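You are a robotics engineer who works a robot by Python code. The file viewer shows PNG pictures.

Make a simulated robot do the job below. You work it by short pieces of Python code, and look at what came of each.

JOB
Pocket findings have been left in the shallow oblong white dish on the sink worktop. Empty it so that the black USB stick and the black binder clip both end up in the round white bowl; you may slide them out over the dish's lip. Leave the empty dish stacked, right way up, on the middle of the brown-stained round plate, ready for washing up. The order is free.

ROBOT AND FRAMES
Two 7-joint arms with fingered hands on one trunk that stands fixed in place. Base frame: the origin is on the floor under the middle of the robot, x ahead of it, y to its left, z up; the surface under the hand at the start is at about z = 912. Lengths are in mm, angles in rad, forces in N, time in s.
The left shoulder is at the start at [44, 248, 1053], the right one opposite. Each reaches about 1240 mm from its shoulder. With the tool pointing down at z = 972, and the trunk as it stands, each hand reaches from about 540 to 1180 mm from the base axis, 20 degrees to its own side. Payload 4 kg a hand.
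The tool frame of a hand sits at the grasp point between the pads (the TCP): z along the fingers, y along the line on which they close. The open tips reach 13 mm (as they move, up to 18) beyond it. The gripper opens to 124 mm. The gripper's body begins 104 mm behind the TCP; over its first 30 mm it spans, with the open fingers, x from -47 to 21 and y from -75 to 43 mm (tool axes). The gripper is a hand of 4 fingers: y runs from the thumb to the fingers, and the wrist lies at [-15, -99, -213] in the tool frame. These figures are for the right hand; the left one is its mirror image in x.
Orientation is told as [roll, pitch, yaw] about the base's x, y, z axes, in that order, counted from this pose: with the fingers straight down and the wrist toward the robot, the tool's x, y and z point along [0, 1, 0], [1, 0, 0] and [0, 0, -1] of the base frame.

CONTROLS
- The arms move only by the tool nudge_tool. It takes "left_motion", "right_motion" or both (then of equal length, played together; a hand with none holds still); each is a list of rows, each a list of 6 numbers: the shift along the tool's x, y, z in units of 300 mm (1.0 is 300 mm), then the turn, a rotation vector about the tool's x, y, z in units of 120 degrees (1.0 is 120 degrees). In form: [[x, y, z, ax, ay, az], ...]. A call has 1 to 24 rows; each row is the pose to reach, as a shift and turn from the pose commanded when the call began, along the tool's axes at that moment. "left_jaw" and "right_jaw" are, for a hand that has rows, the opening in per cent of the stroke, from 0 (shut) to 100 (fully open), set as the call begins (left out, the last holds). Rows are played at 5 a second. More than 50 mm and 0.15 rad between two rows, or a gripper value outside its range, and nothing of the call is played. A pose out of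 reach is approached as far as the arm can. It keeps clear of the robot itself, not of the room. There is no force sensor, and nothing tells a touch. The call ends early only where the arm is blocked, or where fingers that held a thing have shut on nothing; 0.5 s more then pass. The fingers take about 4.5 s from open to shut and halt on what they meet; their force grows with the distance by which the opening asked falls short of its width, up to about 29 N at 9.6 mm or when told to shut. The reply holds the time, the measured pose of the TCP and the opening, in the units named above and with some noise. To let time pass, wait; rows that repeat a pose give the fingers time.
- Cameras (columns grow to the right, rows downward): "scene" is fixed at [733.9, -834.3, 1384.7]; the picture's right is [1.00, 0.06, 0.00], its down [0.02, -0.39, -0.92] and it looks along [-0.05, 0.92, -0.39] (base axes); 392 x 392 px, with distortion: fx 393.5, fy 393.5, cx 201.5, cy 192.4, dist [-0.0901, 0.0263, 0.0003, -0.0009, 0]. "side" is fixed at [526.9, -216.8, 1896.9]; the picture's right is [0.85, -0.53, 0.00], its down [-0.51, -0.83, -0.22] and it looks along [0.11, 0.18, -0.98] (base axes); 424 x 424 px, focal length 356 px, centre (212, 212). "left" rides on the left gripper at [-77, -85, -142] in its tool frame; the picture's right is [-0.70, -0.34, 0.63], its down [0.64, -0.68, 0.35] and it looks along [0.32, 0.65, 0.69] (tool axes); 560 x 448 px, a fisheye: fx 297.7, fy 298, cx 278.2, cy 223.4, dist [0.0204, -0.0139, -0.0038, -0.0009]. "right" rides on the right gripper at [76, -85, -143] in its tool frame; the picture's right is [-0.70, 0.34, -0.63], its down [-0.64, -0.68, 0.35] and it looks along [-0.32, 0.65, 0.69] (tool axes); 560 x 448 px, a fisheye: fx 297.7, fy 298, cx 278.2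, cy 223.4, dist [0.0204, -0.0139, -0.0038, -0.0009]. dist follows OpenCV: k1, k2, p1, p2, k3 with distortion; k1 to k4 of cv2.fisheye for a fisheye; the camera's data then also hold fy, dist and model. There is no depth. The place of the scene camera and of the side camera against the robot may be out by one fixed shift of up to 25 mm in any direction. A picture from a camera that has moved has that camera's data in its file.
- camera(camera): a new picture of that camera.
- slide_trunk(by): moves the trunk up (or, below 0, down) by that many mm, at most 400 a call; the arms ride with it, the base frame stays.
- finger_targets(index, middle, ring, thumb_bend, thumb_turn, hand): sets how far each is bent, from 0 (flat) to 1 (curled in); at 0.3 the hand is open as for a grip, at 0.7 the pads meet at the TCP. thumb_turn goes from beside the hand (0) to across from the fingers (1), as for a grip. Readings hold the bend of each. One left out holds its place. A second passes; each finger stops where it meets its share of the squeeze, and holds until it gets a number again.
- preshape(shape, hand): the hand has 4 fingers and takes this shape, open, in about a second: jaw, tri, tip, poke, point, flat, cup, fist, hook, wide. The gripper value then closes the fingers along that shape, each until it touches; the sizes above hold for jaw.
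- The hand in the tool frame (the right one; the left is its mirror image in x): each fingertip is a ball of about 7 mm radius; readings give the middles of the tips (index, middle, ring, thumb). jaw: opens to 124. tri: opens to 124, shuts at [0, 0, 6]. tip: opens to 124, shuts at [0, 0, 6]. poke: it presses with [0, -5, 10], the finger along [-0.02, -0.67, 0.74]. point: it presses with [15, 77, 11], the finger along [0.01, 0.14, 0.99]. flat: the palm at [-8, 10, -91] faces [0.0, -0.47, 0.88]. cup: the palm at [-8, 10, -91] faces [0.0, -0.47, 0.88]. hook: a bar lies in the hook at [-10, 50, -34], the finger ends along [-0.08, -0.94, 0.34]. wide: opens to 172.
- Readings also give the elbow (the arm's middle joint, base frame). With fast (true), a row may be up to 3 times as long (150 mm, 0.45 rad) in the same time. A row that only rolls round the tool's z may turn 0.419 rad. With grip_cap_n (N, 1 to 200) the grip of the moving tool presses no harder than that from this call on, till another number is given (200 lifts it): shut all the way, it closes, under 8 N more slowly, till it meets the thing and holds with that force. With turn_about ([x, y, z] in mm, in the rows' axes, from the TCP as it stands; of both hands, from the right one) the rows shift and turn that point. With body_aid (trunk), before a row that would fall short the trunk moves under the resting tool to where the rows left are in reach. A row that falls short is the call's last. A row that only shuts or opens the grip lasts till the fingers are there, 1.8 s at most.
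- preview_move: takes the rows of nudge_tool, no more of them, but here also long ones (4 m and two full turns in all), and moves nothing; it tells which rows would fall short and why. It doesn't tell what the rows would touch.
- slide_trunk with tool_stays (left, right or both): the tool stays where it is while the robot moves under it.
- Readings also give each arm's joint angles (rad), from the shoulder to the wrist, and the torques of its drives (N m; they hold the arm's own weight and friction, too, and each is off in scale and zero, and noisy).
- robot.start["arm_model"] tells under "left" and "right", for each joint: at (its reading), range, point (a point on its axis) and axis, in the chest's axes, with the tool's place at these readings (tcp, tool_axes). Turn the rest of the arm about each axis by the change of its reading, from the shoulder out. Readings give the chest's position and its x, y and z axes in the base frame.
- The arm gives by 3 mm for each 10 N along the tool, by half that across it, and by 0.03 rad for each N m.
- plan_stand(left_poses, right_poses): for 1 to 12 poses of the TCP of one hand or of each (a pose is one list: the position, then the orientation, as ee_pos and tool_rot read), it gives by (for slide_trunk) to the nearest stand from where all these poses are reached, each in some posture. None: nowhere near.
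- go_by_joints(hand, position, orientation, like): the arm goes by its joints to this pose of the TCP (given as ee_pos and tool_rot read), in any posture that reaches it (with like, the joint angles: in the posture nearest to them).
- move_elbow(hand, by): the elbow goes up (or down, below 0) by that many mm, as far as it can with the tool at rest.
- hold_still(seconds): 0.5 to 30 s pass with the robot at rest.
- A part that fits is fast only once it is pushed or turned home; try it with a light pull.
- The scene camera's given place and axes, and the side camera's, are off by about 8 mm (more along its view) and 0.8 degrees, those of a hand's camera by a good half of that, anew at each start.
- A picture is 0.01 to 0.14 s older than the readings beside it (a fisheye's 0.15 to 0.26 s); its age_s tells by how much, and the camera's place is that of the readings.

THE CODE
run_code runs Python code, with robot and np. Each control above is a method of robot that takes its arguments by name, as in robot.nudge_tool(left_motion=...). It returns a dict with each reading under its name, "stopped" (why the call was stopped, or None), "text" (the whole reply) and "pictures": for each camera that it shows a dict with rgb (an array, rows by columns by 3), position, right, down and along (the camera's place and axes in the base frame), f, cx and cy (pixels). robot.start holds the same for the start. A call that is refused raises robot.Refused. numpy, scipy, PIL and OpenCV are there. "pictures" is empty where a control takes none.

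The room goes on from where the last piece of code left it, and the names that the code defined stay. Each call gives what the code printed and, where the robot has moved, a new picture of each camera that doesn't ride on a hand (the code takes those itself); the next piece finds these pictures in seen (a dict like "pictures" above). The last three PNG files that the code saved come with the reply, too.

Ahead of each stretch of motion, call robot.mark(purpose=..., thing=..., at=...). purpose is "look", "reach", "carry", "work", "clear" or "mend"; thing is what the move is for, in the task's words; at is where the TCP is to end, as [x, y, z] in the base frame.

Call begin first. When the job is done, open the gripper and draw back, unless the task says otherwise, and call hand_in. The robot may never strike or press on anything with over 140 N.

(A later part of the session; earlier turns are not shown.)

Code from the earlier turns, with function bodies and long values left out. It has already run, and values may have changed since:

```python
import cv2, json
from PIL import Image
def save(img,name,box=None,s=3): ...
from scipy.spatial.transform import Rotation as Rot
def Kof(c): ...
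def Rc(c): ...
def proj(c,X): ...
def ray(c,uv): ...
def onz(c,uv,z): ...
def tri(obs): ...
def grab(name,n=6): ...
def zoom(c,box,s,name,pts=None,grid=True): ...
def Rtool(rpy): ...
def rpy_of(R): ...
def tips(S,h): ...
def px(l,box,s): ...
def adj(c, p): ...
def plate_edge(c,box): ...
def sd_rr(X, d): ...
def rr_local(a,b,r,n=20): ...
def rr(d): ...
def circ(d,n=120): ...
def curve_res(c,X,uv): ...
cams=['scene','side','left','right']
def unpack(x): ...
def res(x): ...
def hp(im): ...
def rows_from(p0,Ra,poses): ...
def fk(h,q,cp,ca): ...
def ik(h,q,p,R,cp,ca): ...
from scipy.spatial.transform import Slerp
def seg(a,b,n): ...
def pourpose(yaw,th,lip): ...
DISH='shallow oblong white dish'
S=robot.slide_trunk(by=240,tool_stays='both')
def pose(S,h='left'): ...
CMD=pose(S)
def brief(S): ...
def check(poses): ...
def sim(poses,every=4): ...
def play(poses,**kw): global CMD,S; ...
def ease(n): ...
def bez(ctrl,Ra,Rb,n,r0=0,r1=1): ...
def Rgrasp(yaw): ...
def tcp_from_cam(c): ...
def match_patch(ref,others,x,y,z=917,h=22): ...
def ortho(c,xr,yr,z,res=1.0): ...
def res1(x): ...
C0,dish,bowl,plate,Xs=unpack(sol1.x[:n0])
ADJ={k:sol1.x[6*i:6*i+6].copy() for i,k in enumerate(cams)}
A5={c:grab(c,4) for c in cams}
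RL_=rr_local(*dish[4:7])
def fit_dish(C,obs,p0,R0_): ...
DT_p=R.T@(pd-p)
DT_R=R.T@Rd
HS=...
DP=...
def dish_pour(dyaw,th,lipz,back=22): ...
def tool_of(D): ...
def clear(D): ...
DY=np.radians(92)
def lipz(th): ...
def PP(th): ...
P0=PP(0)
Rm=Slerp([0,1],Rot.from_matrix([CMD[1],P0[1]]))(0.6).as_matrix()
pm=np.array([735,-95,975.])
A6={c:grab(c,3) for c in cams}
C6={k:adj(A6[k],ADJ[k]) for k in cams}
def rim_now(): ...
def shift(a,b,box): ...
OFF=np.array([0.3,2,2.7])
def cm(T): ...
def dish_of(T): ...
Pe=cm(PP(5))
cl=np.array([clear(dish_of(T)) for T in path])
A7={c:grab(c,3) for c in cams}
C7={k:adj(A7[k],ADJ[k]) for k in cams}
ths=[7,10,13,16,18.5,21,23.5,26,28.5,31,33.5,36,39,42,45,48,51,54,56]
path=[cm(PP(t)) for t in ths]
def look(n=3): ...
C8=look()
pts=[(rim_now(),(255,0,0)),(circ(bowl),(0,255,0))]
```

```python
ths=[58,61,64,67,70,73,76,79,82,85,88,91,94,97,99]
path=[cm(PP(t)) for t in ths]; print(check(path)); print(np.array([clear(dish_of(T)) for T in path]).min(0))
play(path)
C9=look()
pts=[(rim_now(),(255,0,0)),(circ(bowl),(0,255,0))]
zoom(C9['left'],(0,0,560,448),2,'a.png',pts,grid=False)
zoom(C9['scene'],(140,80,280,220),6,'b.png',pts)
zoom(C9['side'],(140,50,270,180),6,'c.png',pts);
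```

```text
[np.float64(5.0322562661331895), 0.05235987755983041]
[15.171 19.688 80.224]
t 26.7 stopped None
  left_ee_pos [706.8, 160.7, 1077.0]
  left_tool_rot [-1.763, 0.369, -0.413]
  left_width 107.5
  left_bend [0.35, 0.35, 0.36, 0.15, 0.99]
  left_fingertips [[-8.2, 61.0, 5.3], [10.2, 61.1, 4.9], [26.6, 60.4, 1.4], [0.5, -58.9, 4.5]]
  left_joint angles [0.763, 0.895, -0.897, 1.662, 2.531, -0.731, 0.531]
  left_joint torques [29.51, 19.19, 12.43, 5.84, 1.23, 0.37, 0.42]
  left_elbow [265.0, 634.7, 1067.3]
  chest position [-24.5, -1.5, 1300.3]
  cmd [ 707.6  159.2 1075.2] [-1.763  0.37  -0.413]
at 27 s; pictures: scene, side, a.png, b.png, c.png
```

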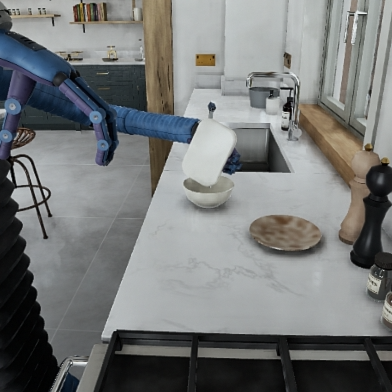

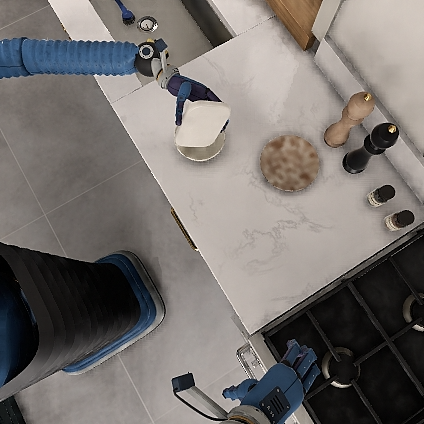

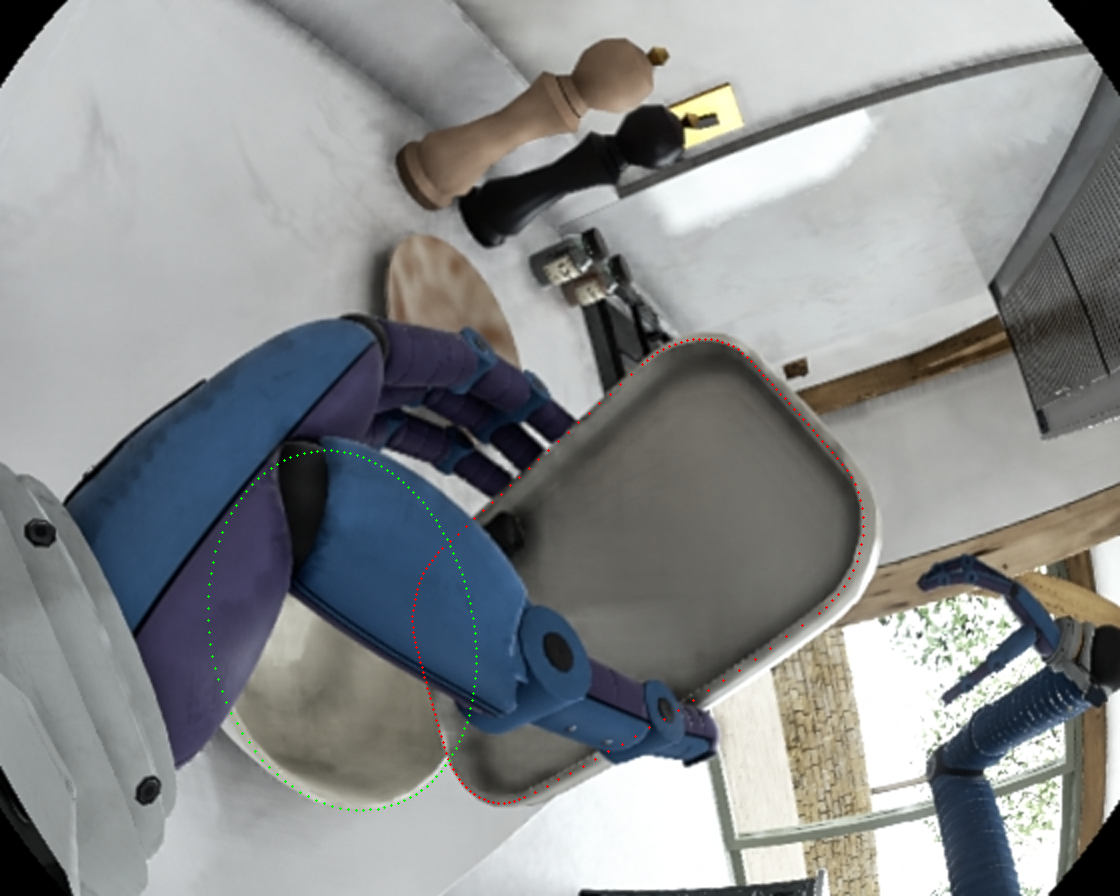

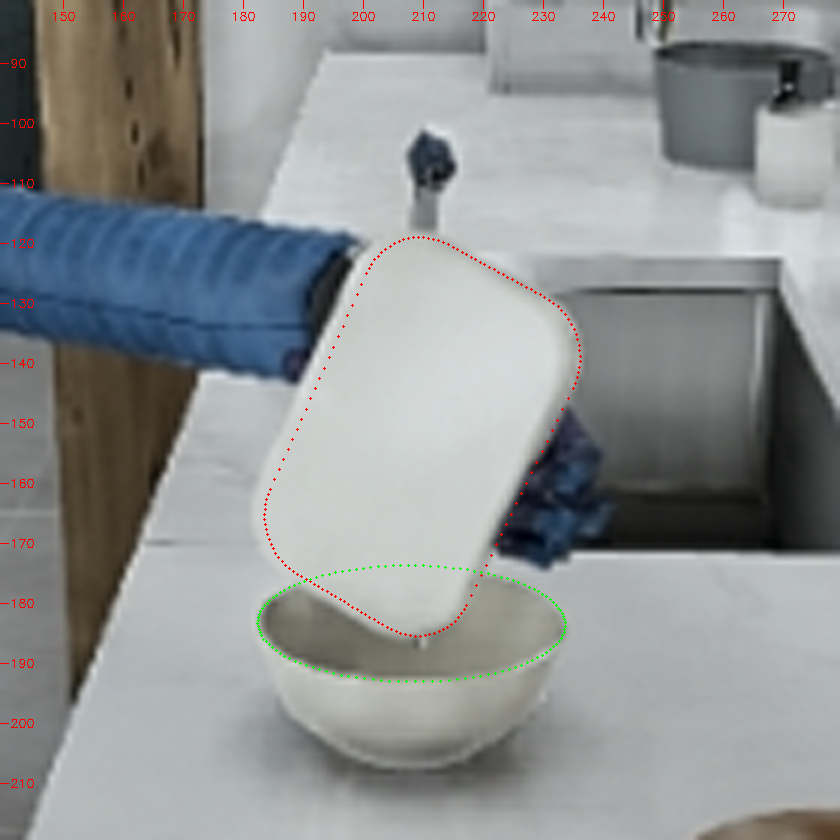

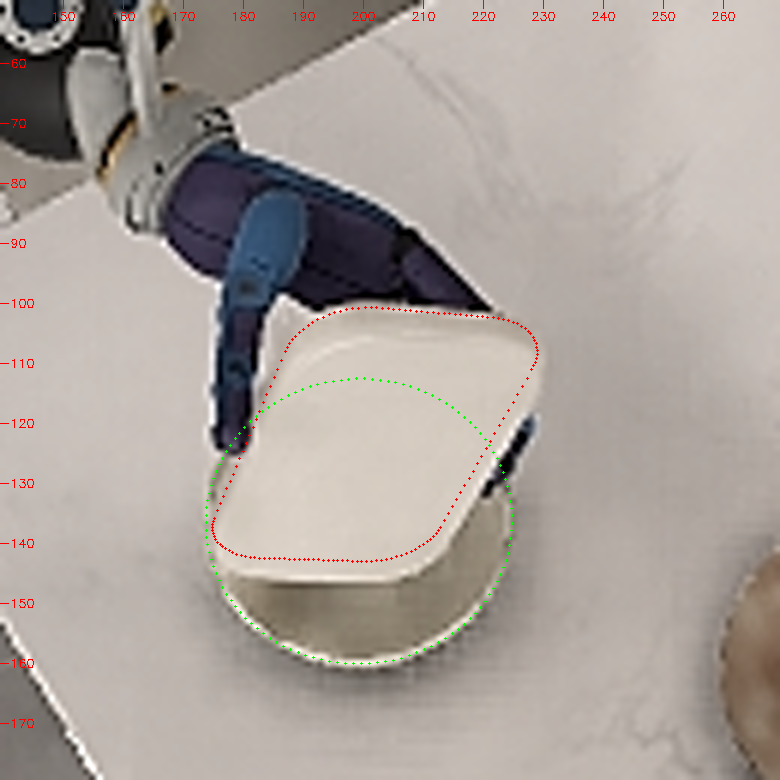

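```python
def lipz(th): return np.interp(th,[0,20,40,60,80,90,100,110,120,130],[1011,1002,993,986,981,981,985,994,1009,1036])
def PP(th): return tool_of(dish_pour(DY+np.radians(max(0,th-99)*0.35),np.radians(th),lipz(th)))
sim([cm(PP(t)) for t in range(100,131,2)],3)
ths=[100.5,102.5,104.5,106.5,108.5,110.5,112.5,114.5,116]
path=[cm(PP(t)) for t in ths]; print(check(path)); cl=np.array([clear(dish_of(T)) for T in path]).min(0); print(cl); assert cl.min()>10
play(path)
C10=look()
pts=[(rim_now(),(255,0,0)),(circ(bowl),(0,255,0))]
zoom(C10['left'],(0,0,560,448),2,'a.png',pts,grid=False)
zoom(C10['scene'],(140,80,280,220),6,'b.png',pts)
zoom(C10['side'],(140,50,270,180),6,'c.png',pts);
```

```text
[ 710.  167. 1077.] [ 0.71  0.87 -0.85  1.64  2.6  -0.72  0.5 ] 0.0 elbow [ 260.  629. 1047.] wrist [ 682.  398. 1043.]
   [ 713.  176. 1080.] [ 0.64  0.85 -0.79  1.64  2.68 -0.71  0.47] 0.0 elbow [ 247.  623. 1027.] wrist [ 675.  402. 1023.]
   [ 715.  185. 1085.] [ 0.58  0.83 -0.72  1.64  2.75 -0.69  0.44] 0.0 elbow [ 235.  615. 1006.] wrist [ 667.  403. 1007.]
   [ 716.  194. 1091.] [ 0.52  0.8  -0.65  1.65  2.82 -0.68  0.42] 0.0 elbow [222. 605. 985.] wrist [658. 401. 993.]
   [ 716.  202. 1101.] [ 0.45  0.75 -0.57  1.66  2.86 -0.66  0.41] 0.0 elbow [209. 589. 961.] wrist [649. 395. 984.]
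   [ 716.  205. 1105.] [ 0.43  0.73 -0.53  1.67  2.86 -0.65  0.42] 0.0 elbow [204. 582. 951.] wrist [646. 393. 981.]
[np.float64(3.56880866620206), 0.03698265888909761]
[26.991 15.13  41.963]
t 28.9 stopped None
  left_ee_pos [713.9, 187.3, 1086.1]
  left_tool_rot [-2.081, 0.33, -0.423]
  left_width 107.7
  left_bend [0.36, 0.35, 0.35, 0.15, 0.99]
  left_fingertips [[-7.8, 60.0, 5.0], [8.9, 61.2, 5.5], [26.6, 60.4, 1.4], [1.2, -59.5, 4.6]]
  left_joint angles [0.461, 0.719, -0.49, 1.651, 2.484, -0.773, 0.634]
  left_joint torques [28.05, 19.62, 12.11, 6.89, 1.44, 0.21, 0.3]
  left_elbow [217.1, 576.3, 955.5]
  chest position [-25.8, -0.4, 1299.8]
  cmd [ 714.7  185.3 1084.7] [-2.077  0.334 -0.418]
at 29 s; pictures: scene, side, a.png, b.png, c.png
```

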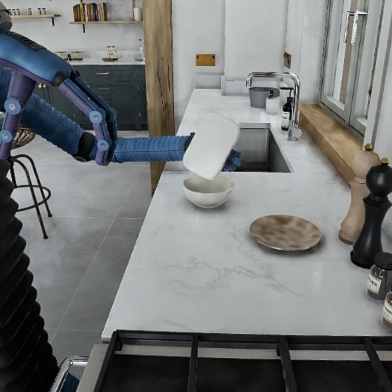

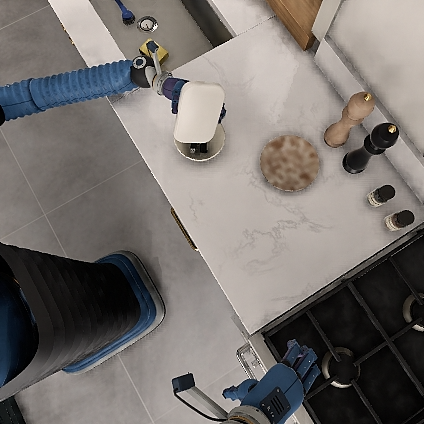

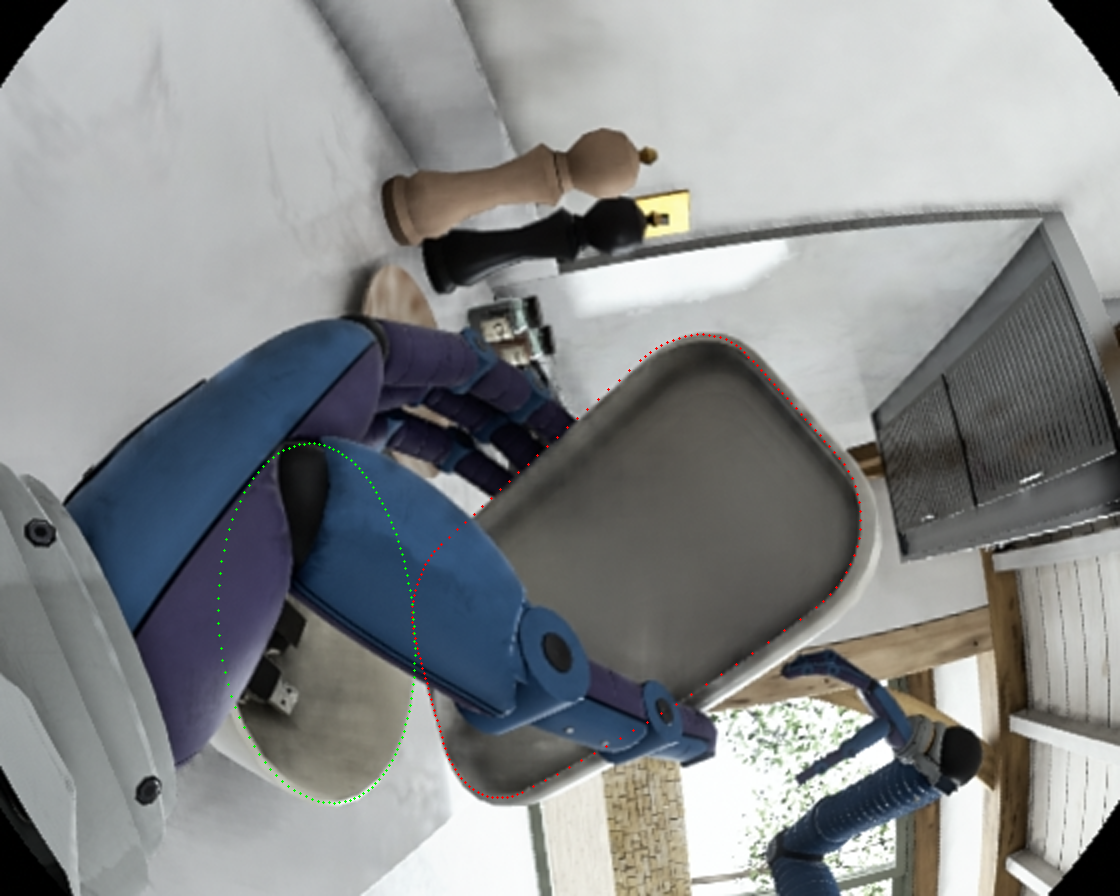

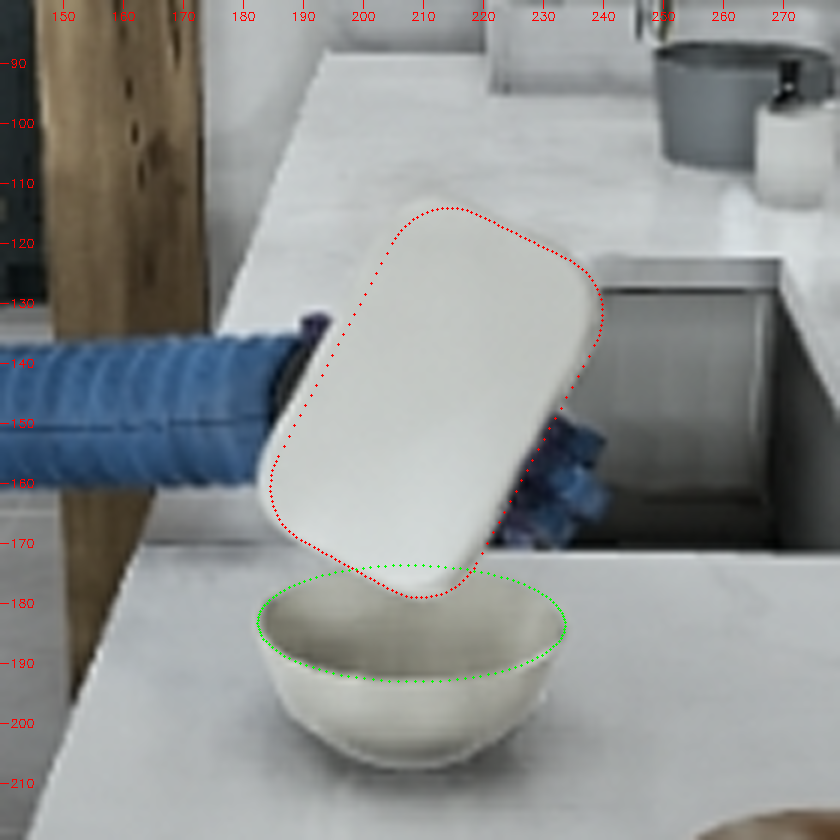

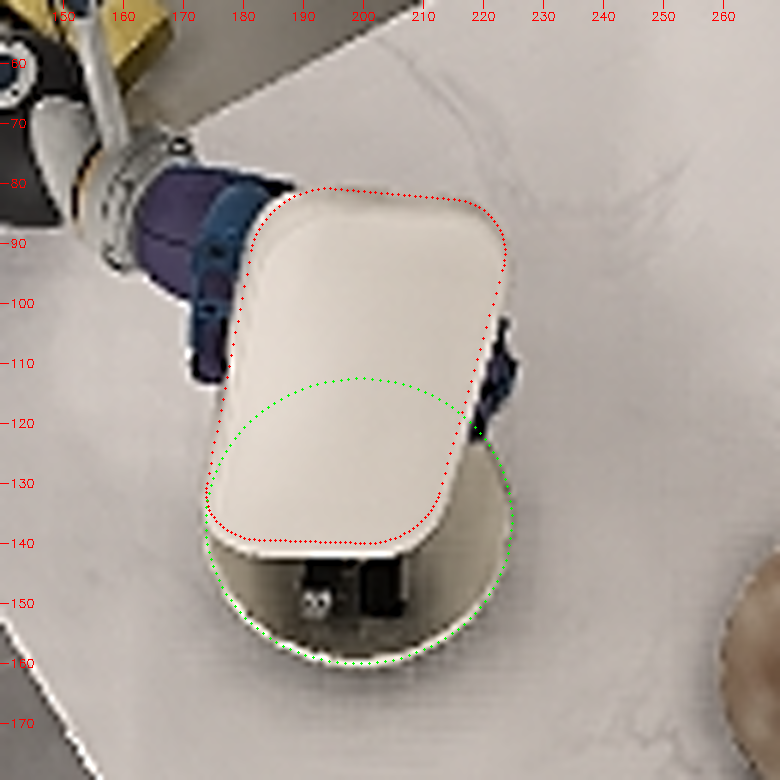

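```python
FY=np.radians(70)
Dh=(np.array([plate[0],plate[1],972.]),Rot.from_euler('z',FY).as_matrix())
Th=cm(tool_of(Dh))
def bez2(ctrl,Ra,Rb,n,r1=1):
    # trapezoid speed
    v=np.minimum(np.minimum(np.arange(1,n+1),np.arange(n,0,-1))/4,1.); e=np.cumsum(v)/v.sum()
    from math import comb
    ctrl=np.array(ctrl,float); k=len(ctrl)-1; tt=np.linspace(0,1,400)
    Pp=sum(comb(k,i)*((tt**i*(1-tt)**(k-i))[:,None])*ctrl[i] for i in range(k+1))
    s=np.r_[0,np.cumsum(np.linalg.norm(np.diff(Pp,axis=0),axis=1))]; s/=s[-1]
    m=int(round(n*r1)); w=np.minimum(np.minimum(np.arange(1,m+1),np.arange(m,0,-1))/3,1.); er=np.r_[np.cumsum(w)/w.sum(),np.ones(n-m)]
    sl=Slerp([0,1],Rot.from_matrix([Ra,Rb]))
    return [(np.array([np.interp(a,s,Pp[:,j]) for j in range(3)]),sl(min(b,1)).as_matrix()) for a,b in zip(e,er)]
path=bez2([CMD[0],[790,90,1095],[880,-15,1050],Th[0]],CMD[1],Th[1],23,0.92)
print(check(path)); print(np.array([clear(dish_of(T)) for T in path]).min(0))
print('max x',max((T[0]+HS[:,:3]@T[1].T)[:,0].max()+10 for T in path),'dish low',[round((dish_of(T)[0]+DP@dish_of(T)[1].T)[:,2].min()) for T in path])
sim(path,3)
print(robot.preview_move(left_motion=[[float(v) for v in r] for r in rows_from(*CMD,path)])['text'])
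```

```text
[np.float64(15.75610284154175), 0.10849281284175323]
[10.382 18.015 40.577]
max x 977.8640291049455 dish low [1000, 998, 995, 993, 992, 991, 990, 989, 988, 988, 988, 988, 988, 988, 988, 988, 988, 986, 983, 976, 969, 961, 957]
   [ 729.  167. 1086.] [ 0.59  0.74 -0.6   1.61  2.34 -0.8   0.63] 0.0 elbow [256. 585. 987.] wrist [ 695.  397. 1047.]
   [ 759.  130. 1085.] [ 0.79  0.74 -0.76  1.56  2.12 -0.84  0.65] 0.0 elbow [ 313.  580. 1037.] wrist [ 737.  364. 1108.]
   [ 789.   94. 1078.] [ 0.97  0.7  -0.91  1.52  1.87 -0.88  0.67] 0.0 elbow [ 365.  562. 1084.] wrist [ 770.  313. 1163.]
   [ 818.   59. 1066.] [ 1.12  0.63 -1.05  1.48  1.63 -0.94  0.68] 0.0 elbow [ 411.  531. 1127.] wrist [ 792.  247. 1206.]
   [ 846.   25. 1047.] [ 1.24  0.54 -1.18  1.43  1.38 -0.99  0.69] 0.0 elbow [ 450.  490. 1163.] wrist [ 803.  169. 1229.]
   [ 870.   -3. 1019.] [ 1.32  0.45 -1.32  1.39  1.14 -1.04  0.7 ] 0.0 elbow [ 480.  441. 1189.] wrist [ 804.   87. 1227.]
   [885. -20. 983.] [ 1.34  0.37 -1.42  1.35  0.97 -1.06  0.7 ] 0.0 elbow [ 494.  405. 1193.] wrist [ 799.   33. 1196.]
   [886. -22. 971.] [ 1.33  0.37 -1.42  1.34  0.96 -1.05  0.7 ] 0.0 elbow [ 494.  402. 1188.] wrist [ 801.   31. 1184.]
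every row is in reach
left fingertips at the last pose, as now bent (base frame): [[939.0, -50.0, 969.0], [946.0, -34.0, 968.0], [952.0, -18.0, 972.0], [831.0, 1.0, 970.0]]
at 29 s; pictures: scene, side
```

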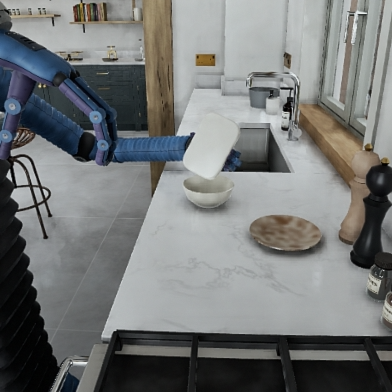

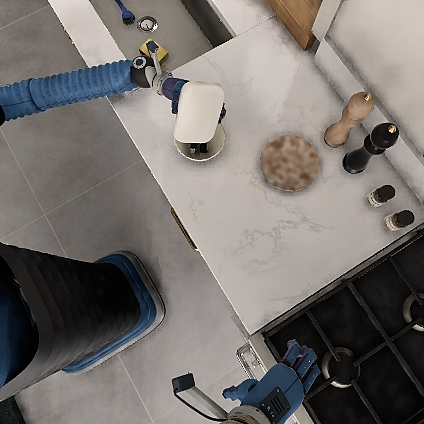

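```python
path=bez2([CMD[0],[780,110,1130],[878,-15,1060],Th[0]],CMD[1],Th[1],23,0.92)
cl=np.array([clear(dish_of(T)) for T in path]).min(0); print(check(path),cl); assert cl[0]>20
robot.mark(purpose='carry',thing='empty dish, onto the brown-stained round plate',at=[886,-20,950])
play(path)
C11=look(4)
pts=[(rim_now(),(255,0,0)),(circ(plate),(0,255,0))]
zoom(C11['left'],(160,110,500,448),3.3,'a.png',pts)
zoom(C11['scene'],(230,170,340,270),9,'b.png',pts)
a=zoom(C11['side'],(240,115,340,215),7,None,pts); b=zoom(C11['right'],(80,10,180,110),7,None,pts)
Image.fromarray(np.hstack([a,b])).save('c.png')
```

```text
[np.float64(16.322879930928003), 0.10849281284175323] [24.041 19.33  40.577]
t 34.3 stopped None
  left_ee_pos [887.9, -20.8, 972.1]
  left_tool_rot [-0.022, 0.0, -0.36]
  left_width 107.9
  left_bend [0.36, 0.35, 0.36, 0.15, 0.99]
  left_fingertips [[-7.8, 60.0, 5.0], [8.9, 61.2, 5.5], [26.6, 60.4, 1.4], [-0.1, -59.5, 3.5]]
  left_joint angles [1.316, 0.382, -1.388, 1.37, 0.939, -1.068, 0.703]
  left_joint torques [41.76, 1.34, 13.03, 3.89, -0.56, 1.25, 0.13]
  left_elbow [494.7, 408.9, 1182.5]
  chest position [-24.4, -2.8, 1299.6]
  cmd [886.1 -22.2 971.2] [-0.022  0.002 -0.358]
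at 34 s; pictures: scene, side, a.png, b.png, c.png
```

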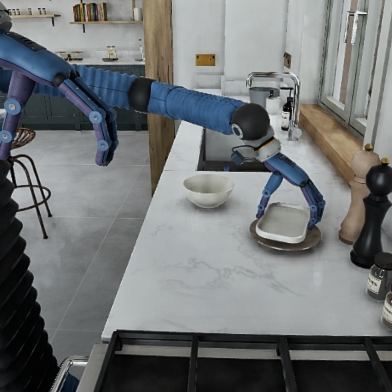

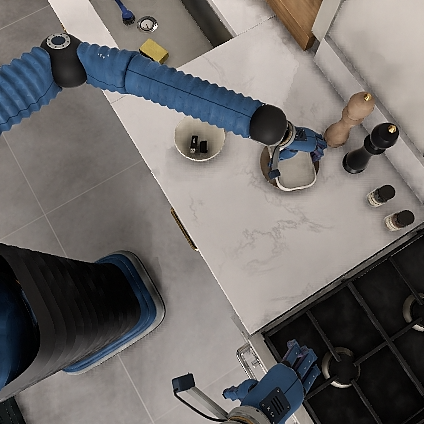

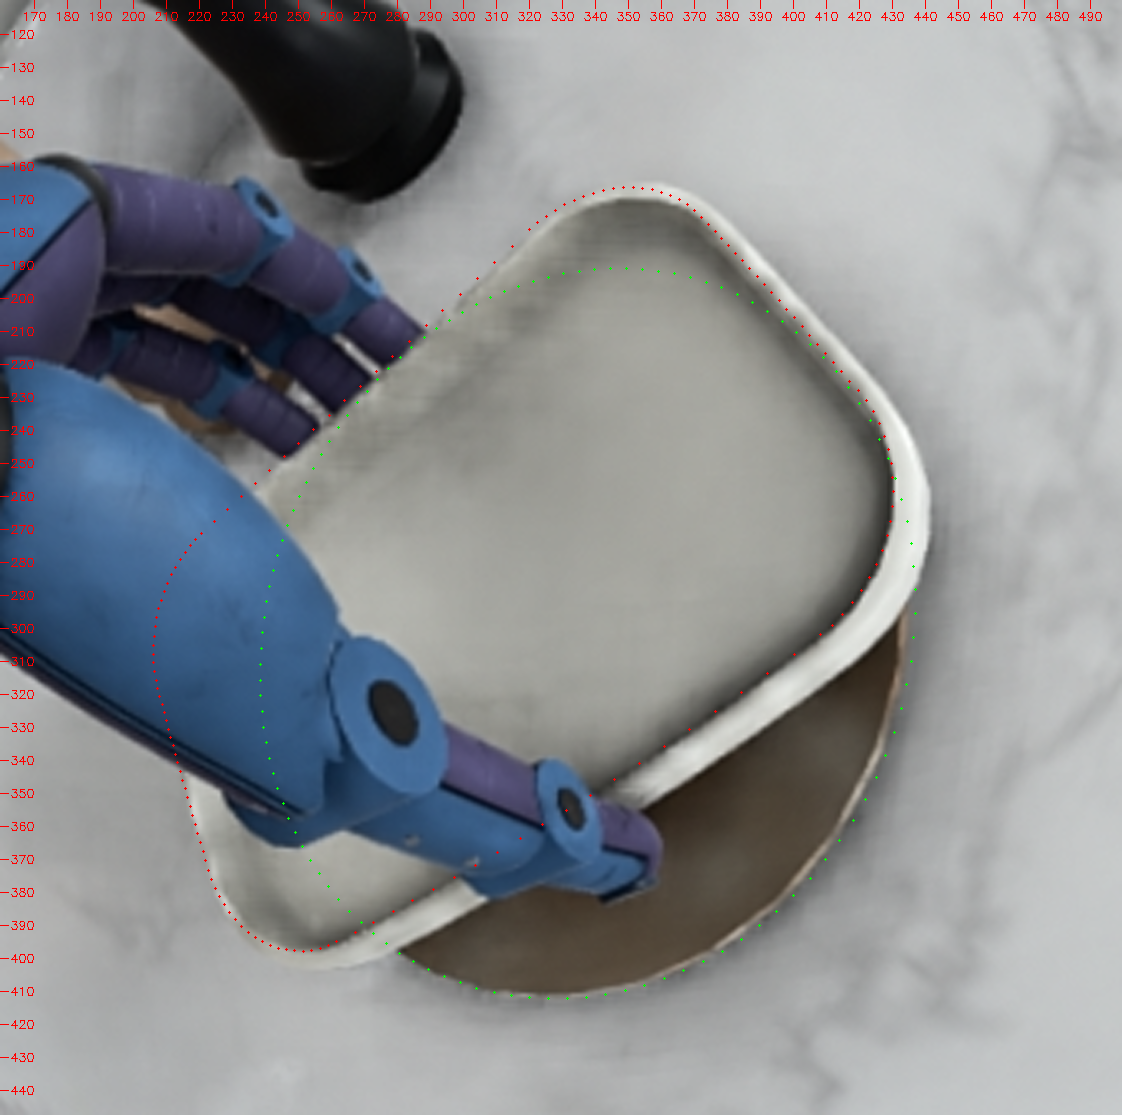

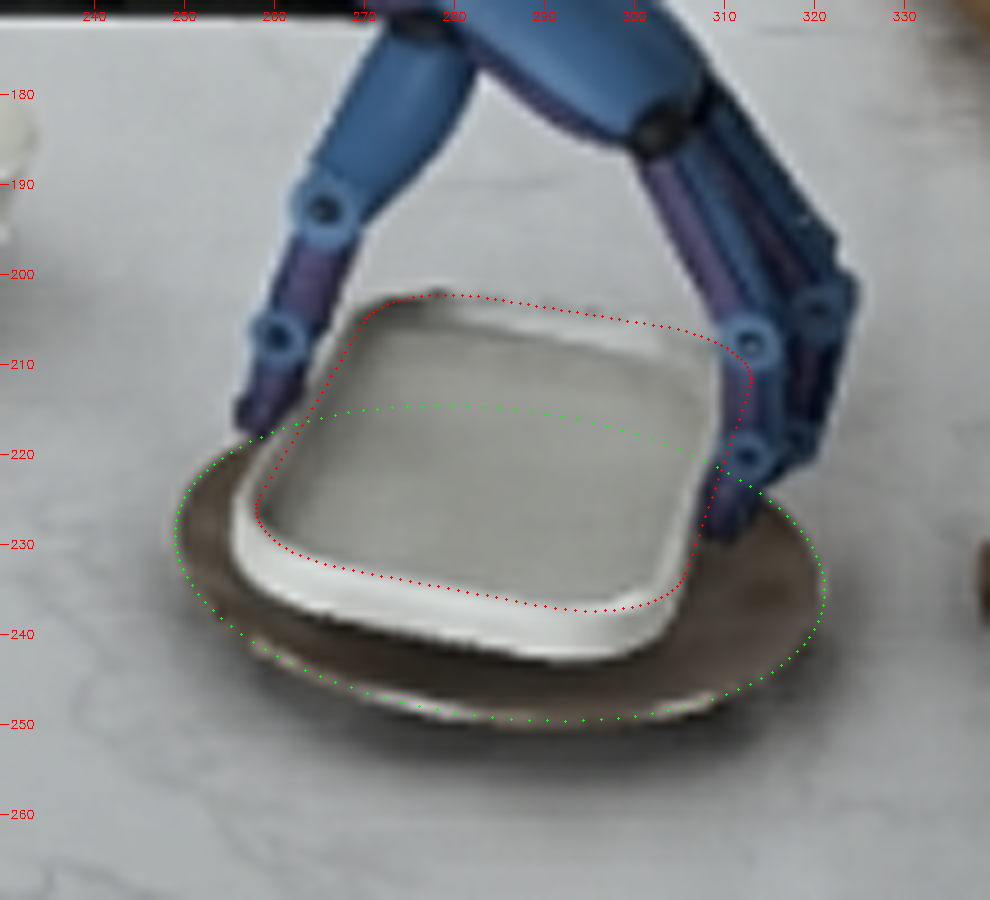

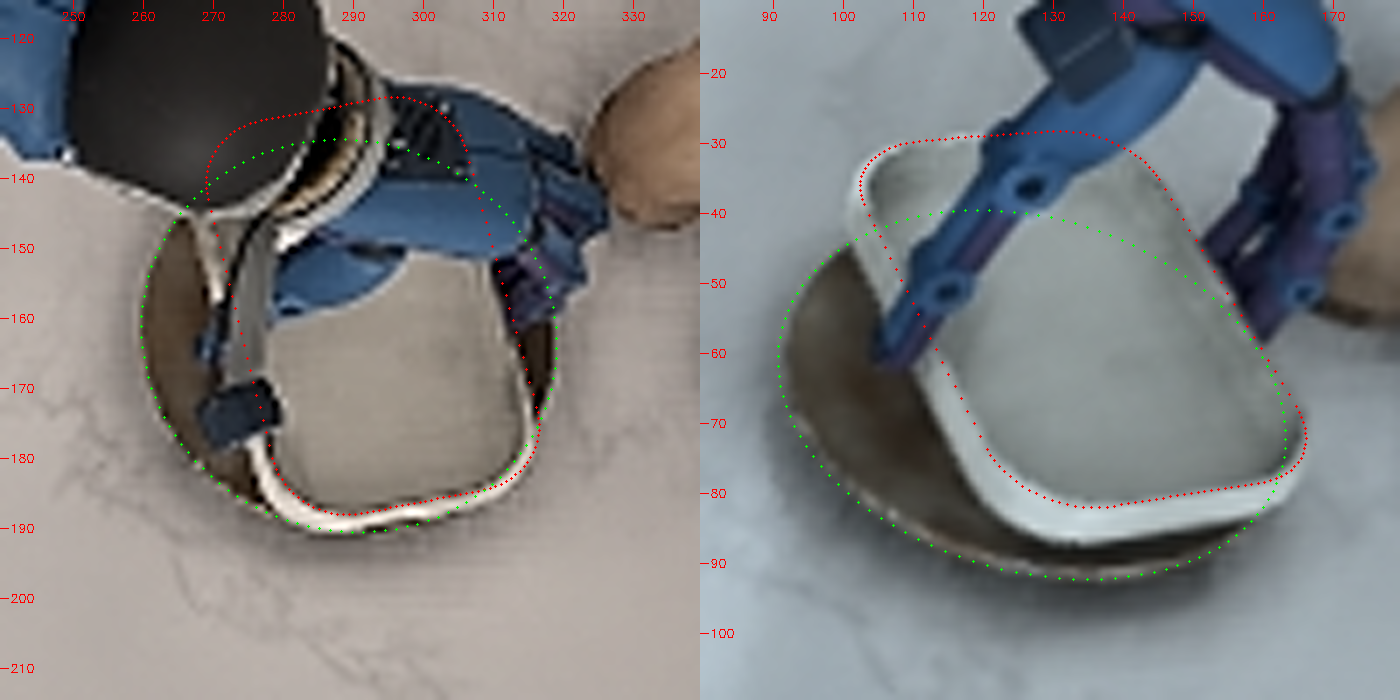

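```python
path=[(CMD[0]+np.array([0,0,-dz]),CMD[1]) for dz in [4,10,15,18,19.5,20.5]]
play(path)
C12=look(4)
print([shift(C11['left'],C12['left'],b) for b in [(335,160,385,185),(410,235,445,300),(215,375,270,405),(325,340,345,370)]])
pts=[(rim_now(),(255,0,0)),(circ(plate),(0,255,0))]
zoom(C12['left'],(160,110,500,448),3.3,'a.png',pts)
zoom(C12['scene'],(230,170,340,270),9,'b.png')
a=zoom(C12['side'],(240,115,340,215),7,None,pts); b=zoom(C12['right'],(80,10,180,110),7,None)
Image.fromarray(np.hstack([a,b])).save('c.png')
```

```text
t 35.7 stopped None
  left_ee_pos [886.5, -20.6, 952.9]
  left_tool_rot [-0.022, 0.001, -0.36]
  left_width 107.9
  left_bend [0.36, 0.35, 0.36, 0.15, 0.99]
  left_fingertips [[-7.8, 60.0, 5.0], [8.9, 61.2, 5.5], [26.6, 60.4, 1.4], [-0.1, -59.5, 3.5]]
  left_joint angles [1.306, 0.382, -1.407, 1.361, 0.929, -1.042, 0.71]
  left_joint torques [41.25, 1.78, 12.16, 2.02, -0.48, 1.54, 0.04]
  left_elbow [489.5, 407.4, 1178.5]
  chest position [-24.4, -2.9, 1299.3]
  cmd [886.1 -22.2 950.7] [-0.022  0.002 -0.358]
[(0.99, -0.20000000000000018, 0.0), (1.0, 0.0, 0.0), (0.97, 0.0, 0.0), (0.99, 0.0, 0.0)]
at 36 s; pictures: scene, side, a.png, b.png, c.png
```

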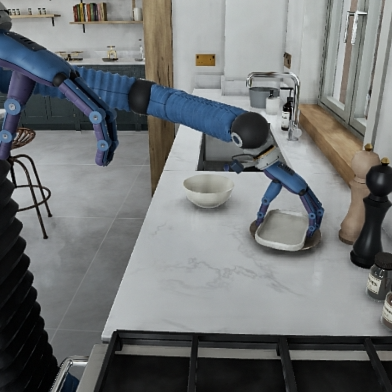

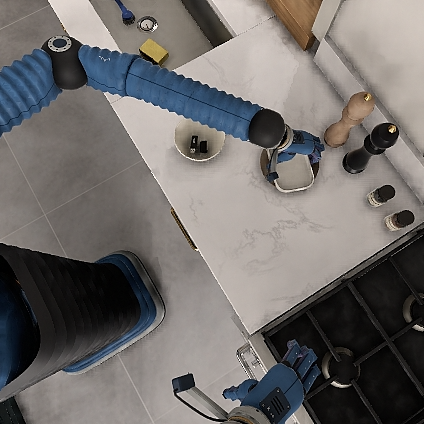

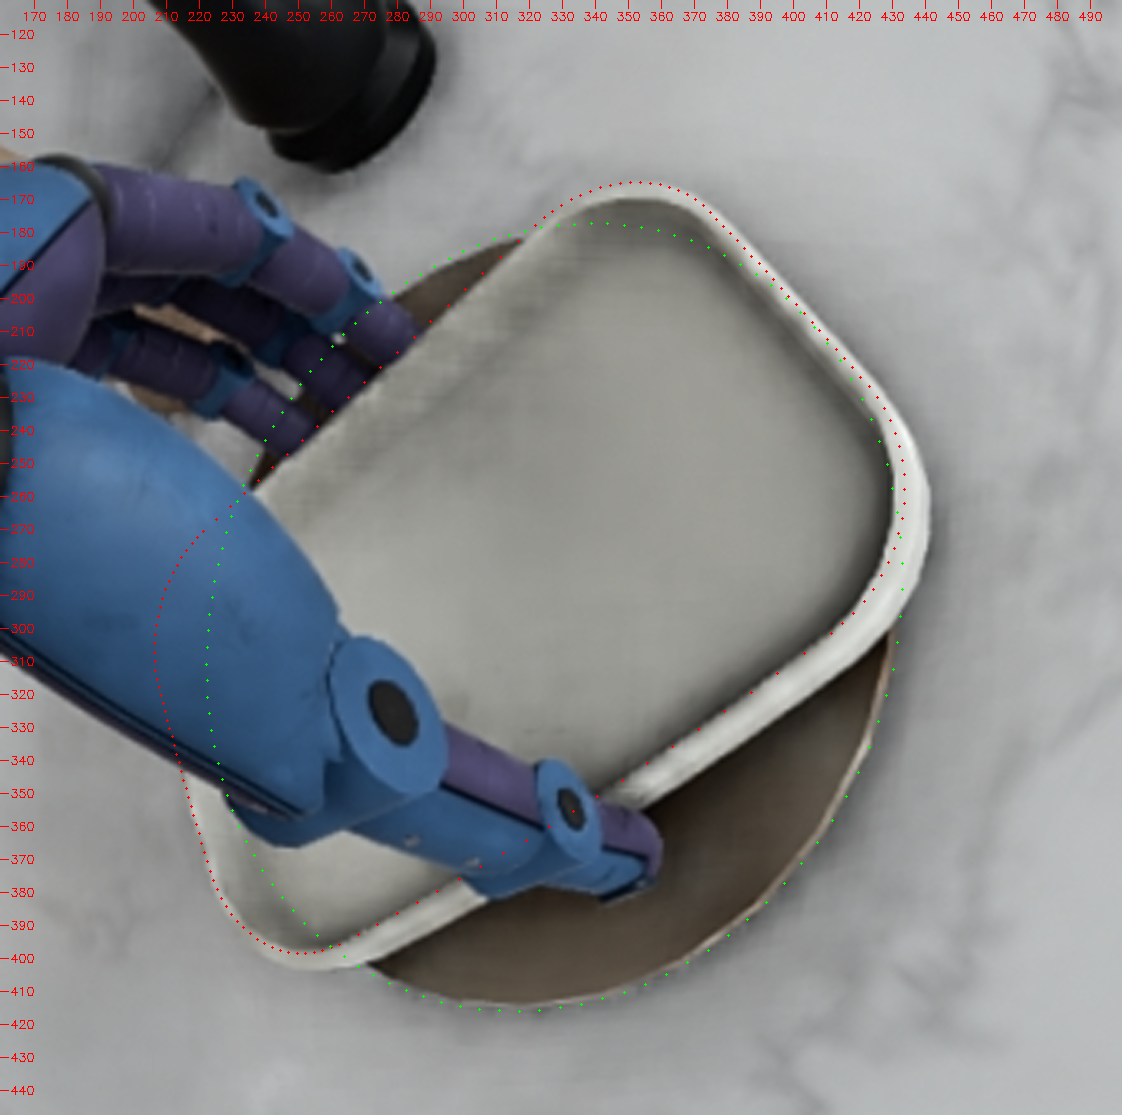

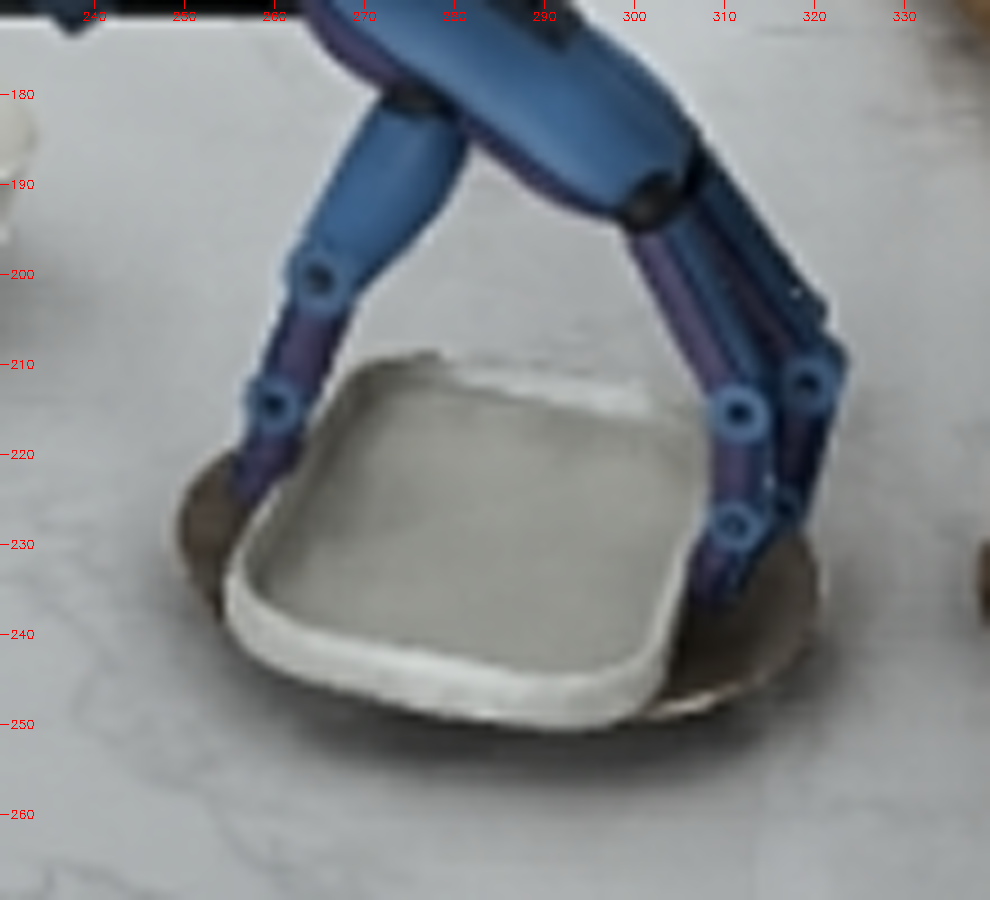

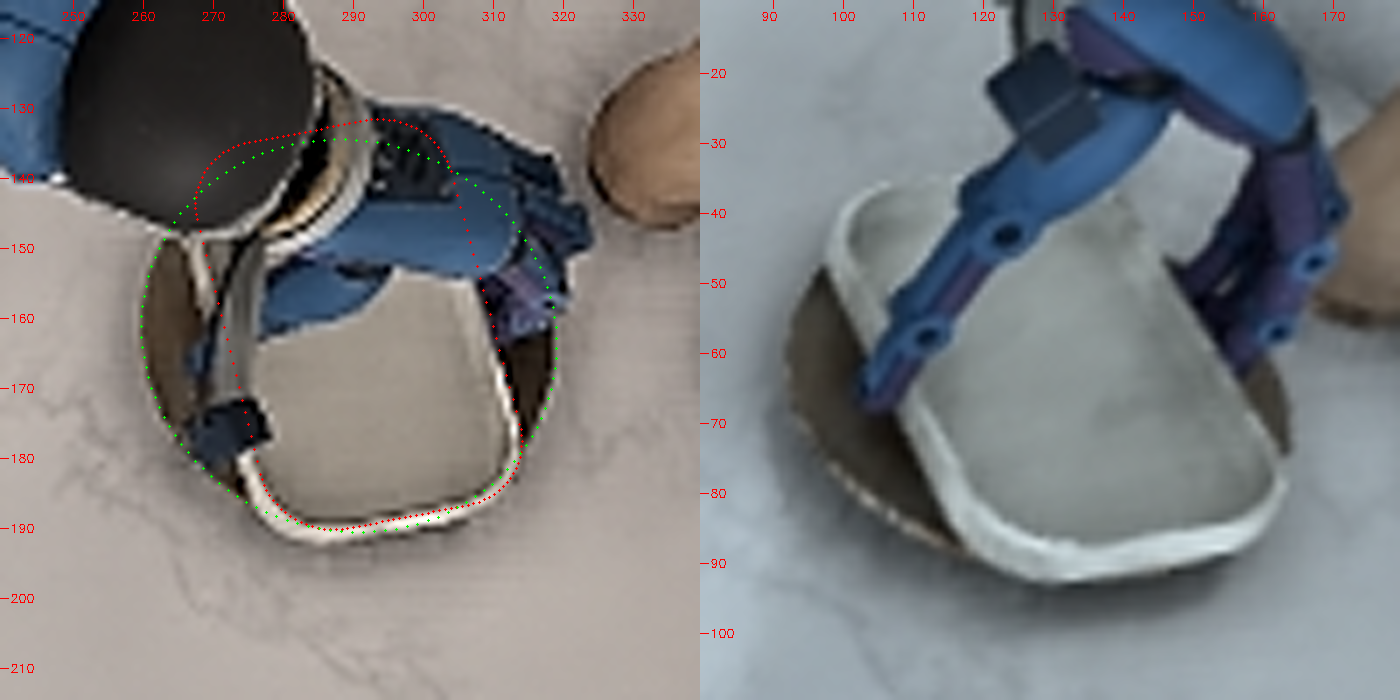

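```python
path=[(CMD[0]+np.array([1,0,-dz]),CMD[1]) for dz in [1.2,2.3]]
play(path)
C13=look(4)
print([shift(C12['left'],C13['left'],b) for b in [(335,160,385,185),(410,235,445,300),(215,375,270,405),(325,340,345,370),(360,385,410,420),(240,110,300,170)]])
print([shift(C12['scene'],C13['scene'],b) for b in [(255,230,305,246),(290,180,325,220)]])
zoom(C13['scene'],(230,170,340,270),9,'b.png');
```

```text
t 36.4 stopped None
  left_ee_pos [886.8, -21.3, 950.7]
  left_tool_rot [-0.022, 0.0, -0.36]
  left_width 107.9
  left_bend [0.36, 0.35, 0.36, 0.15, 0.99]
  left_fingertips [[-7.8, 60.0, 5.0], [8.9, 61.2, 5.5], [26.6, 60.4, 1.4], [-0.1, -59.5, 3.5]]
  left_joint angles [1.304, 0.38, -1.407, 1.36, 0.929, -1.042, 0.71]
  left_joint torques [41.72, 2.23, 13.03, 2.75, -0.42, 1.27, 0.14]
  left_elbow [489.5, 407.4, 1178.5]
  chest position [-24.4, -2.8, 1299.3]
  cmd [887.1 -22.2 948.4] [-0.022  0.002 -0.358]
[(1.0, 0.0, 0.0), (1.0, 0.0, 0.0), (0.99, -0.20000000000000018, 0.0), (1.0, 0.0, 0.0), (1.0, 0.0, 0.1999999999999993), (1.0, -1.0, -0.7999999999999998)]
[(0.98, 0.1999999999999993, 0.40000000000000036), (1.0, 0.0, 0.40000000000000036)]
at 36 s; pictures: scene, side, b.png
```

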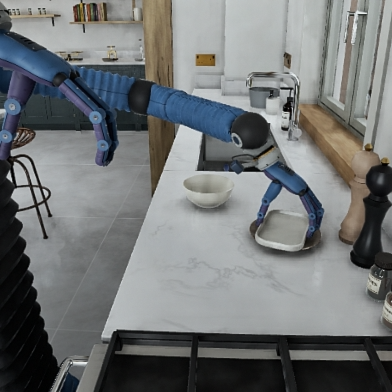

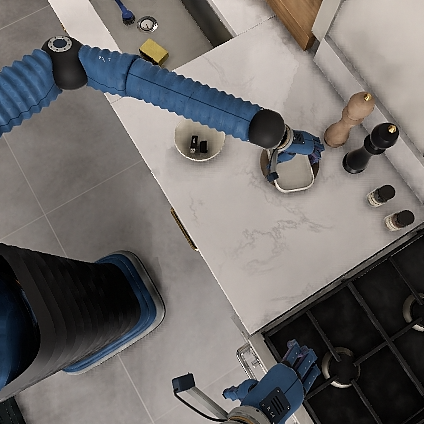

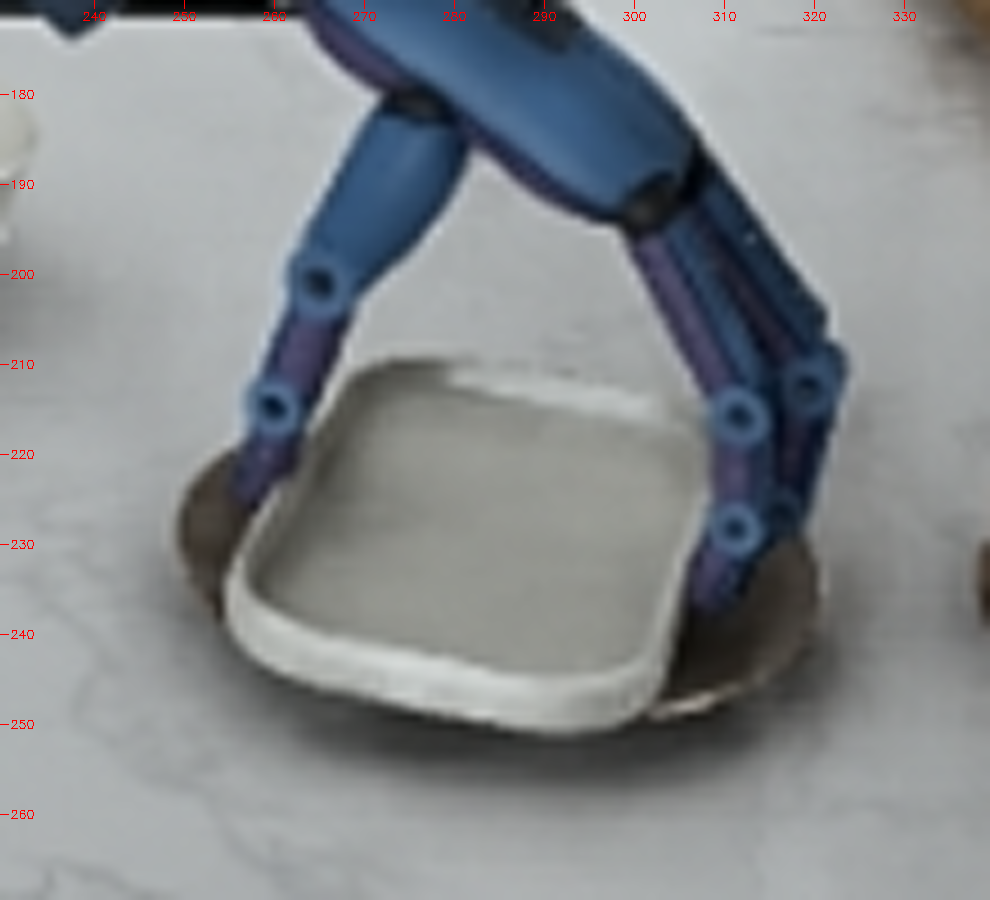

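```python
play([(CMD[0]+np.array([0,0,-2.0]),CMD[1])])
C14=look(2)
print([shift(C13['left'],C14['left'],b) for b in [(335,160,385,185),(410,235,445,300),(215,375,270,405),(325,340,345,370),(240,110,300,170)]])
robot.mark(purpose='clear',thing=DISH,at=[840,0,1130])
play([CMD],left_jaw=100)
C15=look(4)
pts=[(rim_now(),(255,0,0)),(circ(plate),(0,255,0))]
zoom(C15['left'],(160,110,500,448),3.3,'a.png',pts)
zoom(C15['scene'],(230,170,340,270),9,'b.png');
```

```text
t 36.9 stopped None
  left_ee_pos [886.5, -18.3, 948.5]
  left_tool_rot [-0.022, 0.0, -0.36]
  left_width 107.9
  left_bend [0.36, 0.35, 0.36, 0.15, 0.99]
  left_fingertips [[-7.8, 60.0, 5.0], [8.9, 61.2, 5.5], [26.6, 60.4, 1.4], [-0.1, -59.5, 3.5]]
  left_joint angles [1.3, 0.382, -1.407, 1.358, 0.925, -1.038, 0.709]
  left_joint torques [41.78, 3.61, 12.51, 2.95, -0.56, 1.22, 0.19]
  left_elbow [487.3, 406.0, 1175.6]
  chest position [-24.4, -2.9, 1299.3]
  cmd [887.1 -22.2 946.4] [-0.022  0.002 -0.358]
[(1.0, 0.0, 0.0), (1.0, 0.0, 0.0), (0.99, -0.20000000000000018, 0.0), (0.99, 0.0, 0.0), (1.0, -1.0, -0.7999999999999998)]
t 38.7 stopped None
  left_ee_pos [886.5, -18.4, 948.5]
  left_tool_rot [-0.022, 0.0, -0.36]
  left_width 119.7
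  left_bend [0.3, 0.3, 0.3, 0.32, 0.98]
  left_fingertips [[-7.9, 68.9, 5.1], [8.7, 69.0, 5.1], [24.8, 69.8, -0.5], [1.4, -69.3, 1.1]]
  left_joint angles [1.3, 0.38, -1.407, 1.358, 0.925, -1.038, 0.709]
  left_joint torques [41.31, 3.4, 12.91, 3.03, -0.56, 0.91, 0.16]
  left_elbow [487.3, 406.0, 1175.6]
  chest position [-24.7, -2.8, 1299.3]
  cmd [887.1 -22.2 946.4] [-0.022  0.002 -0.358]
at 39 s; pictures: scene, side, a.png, b.png
```

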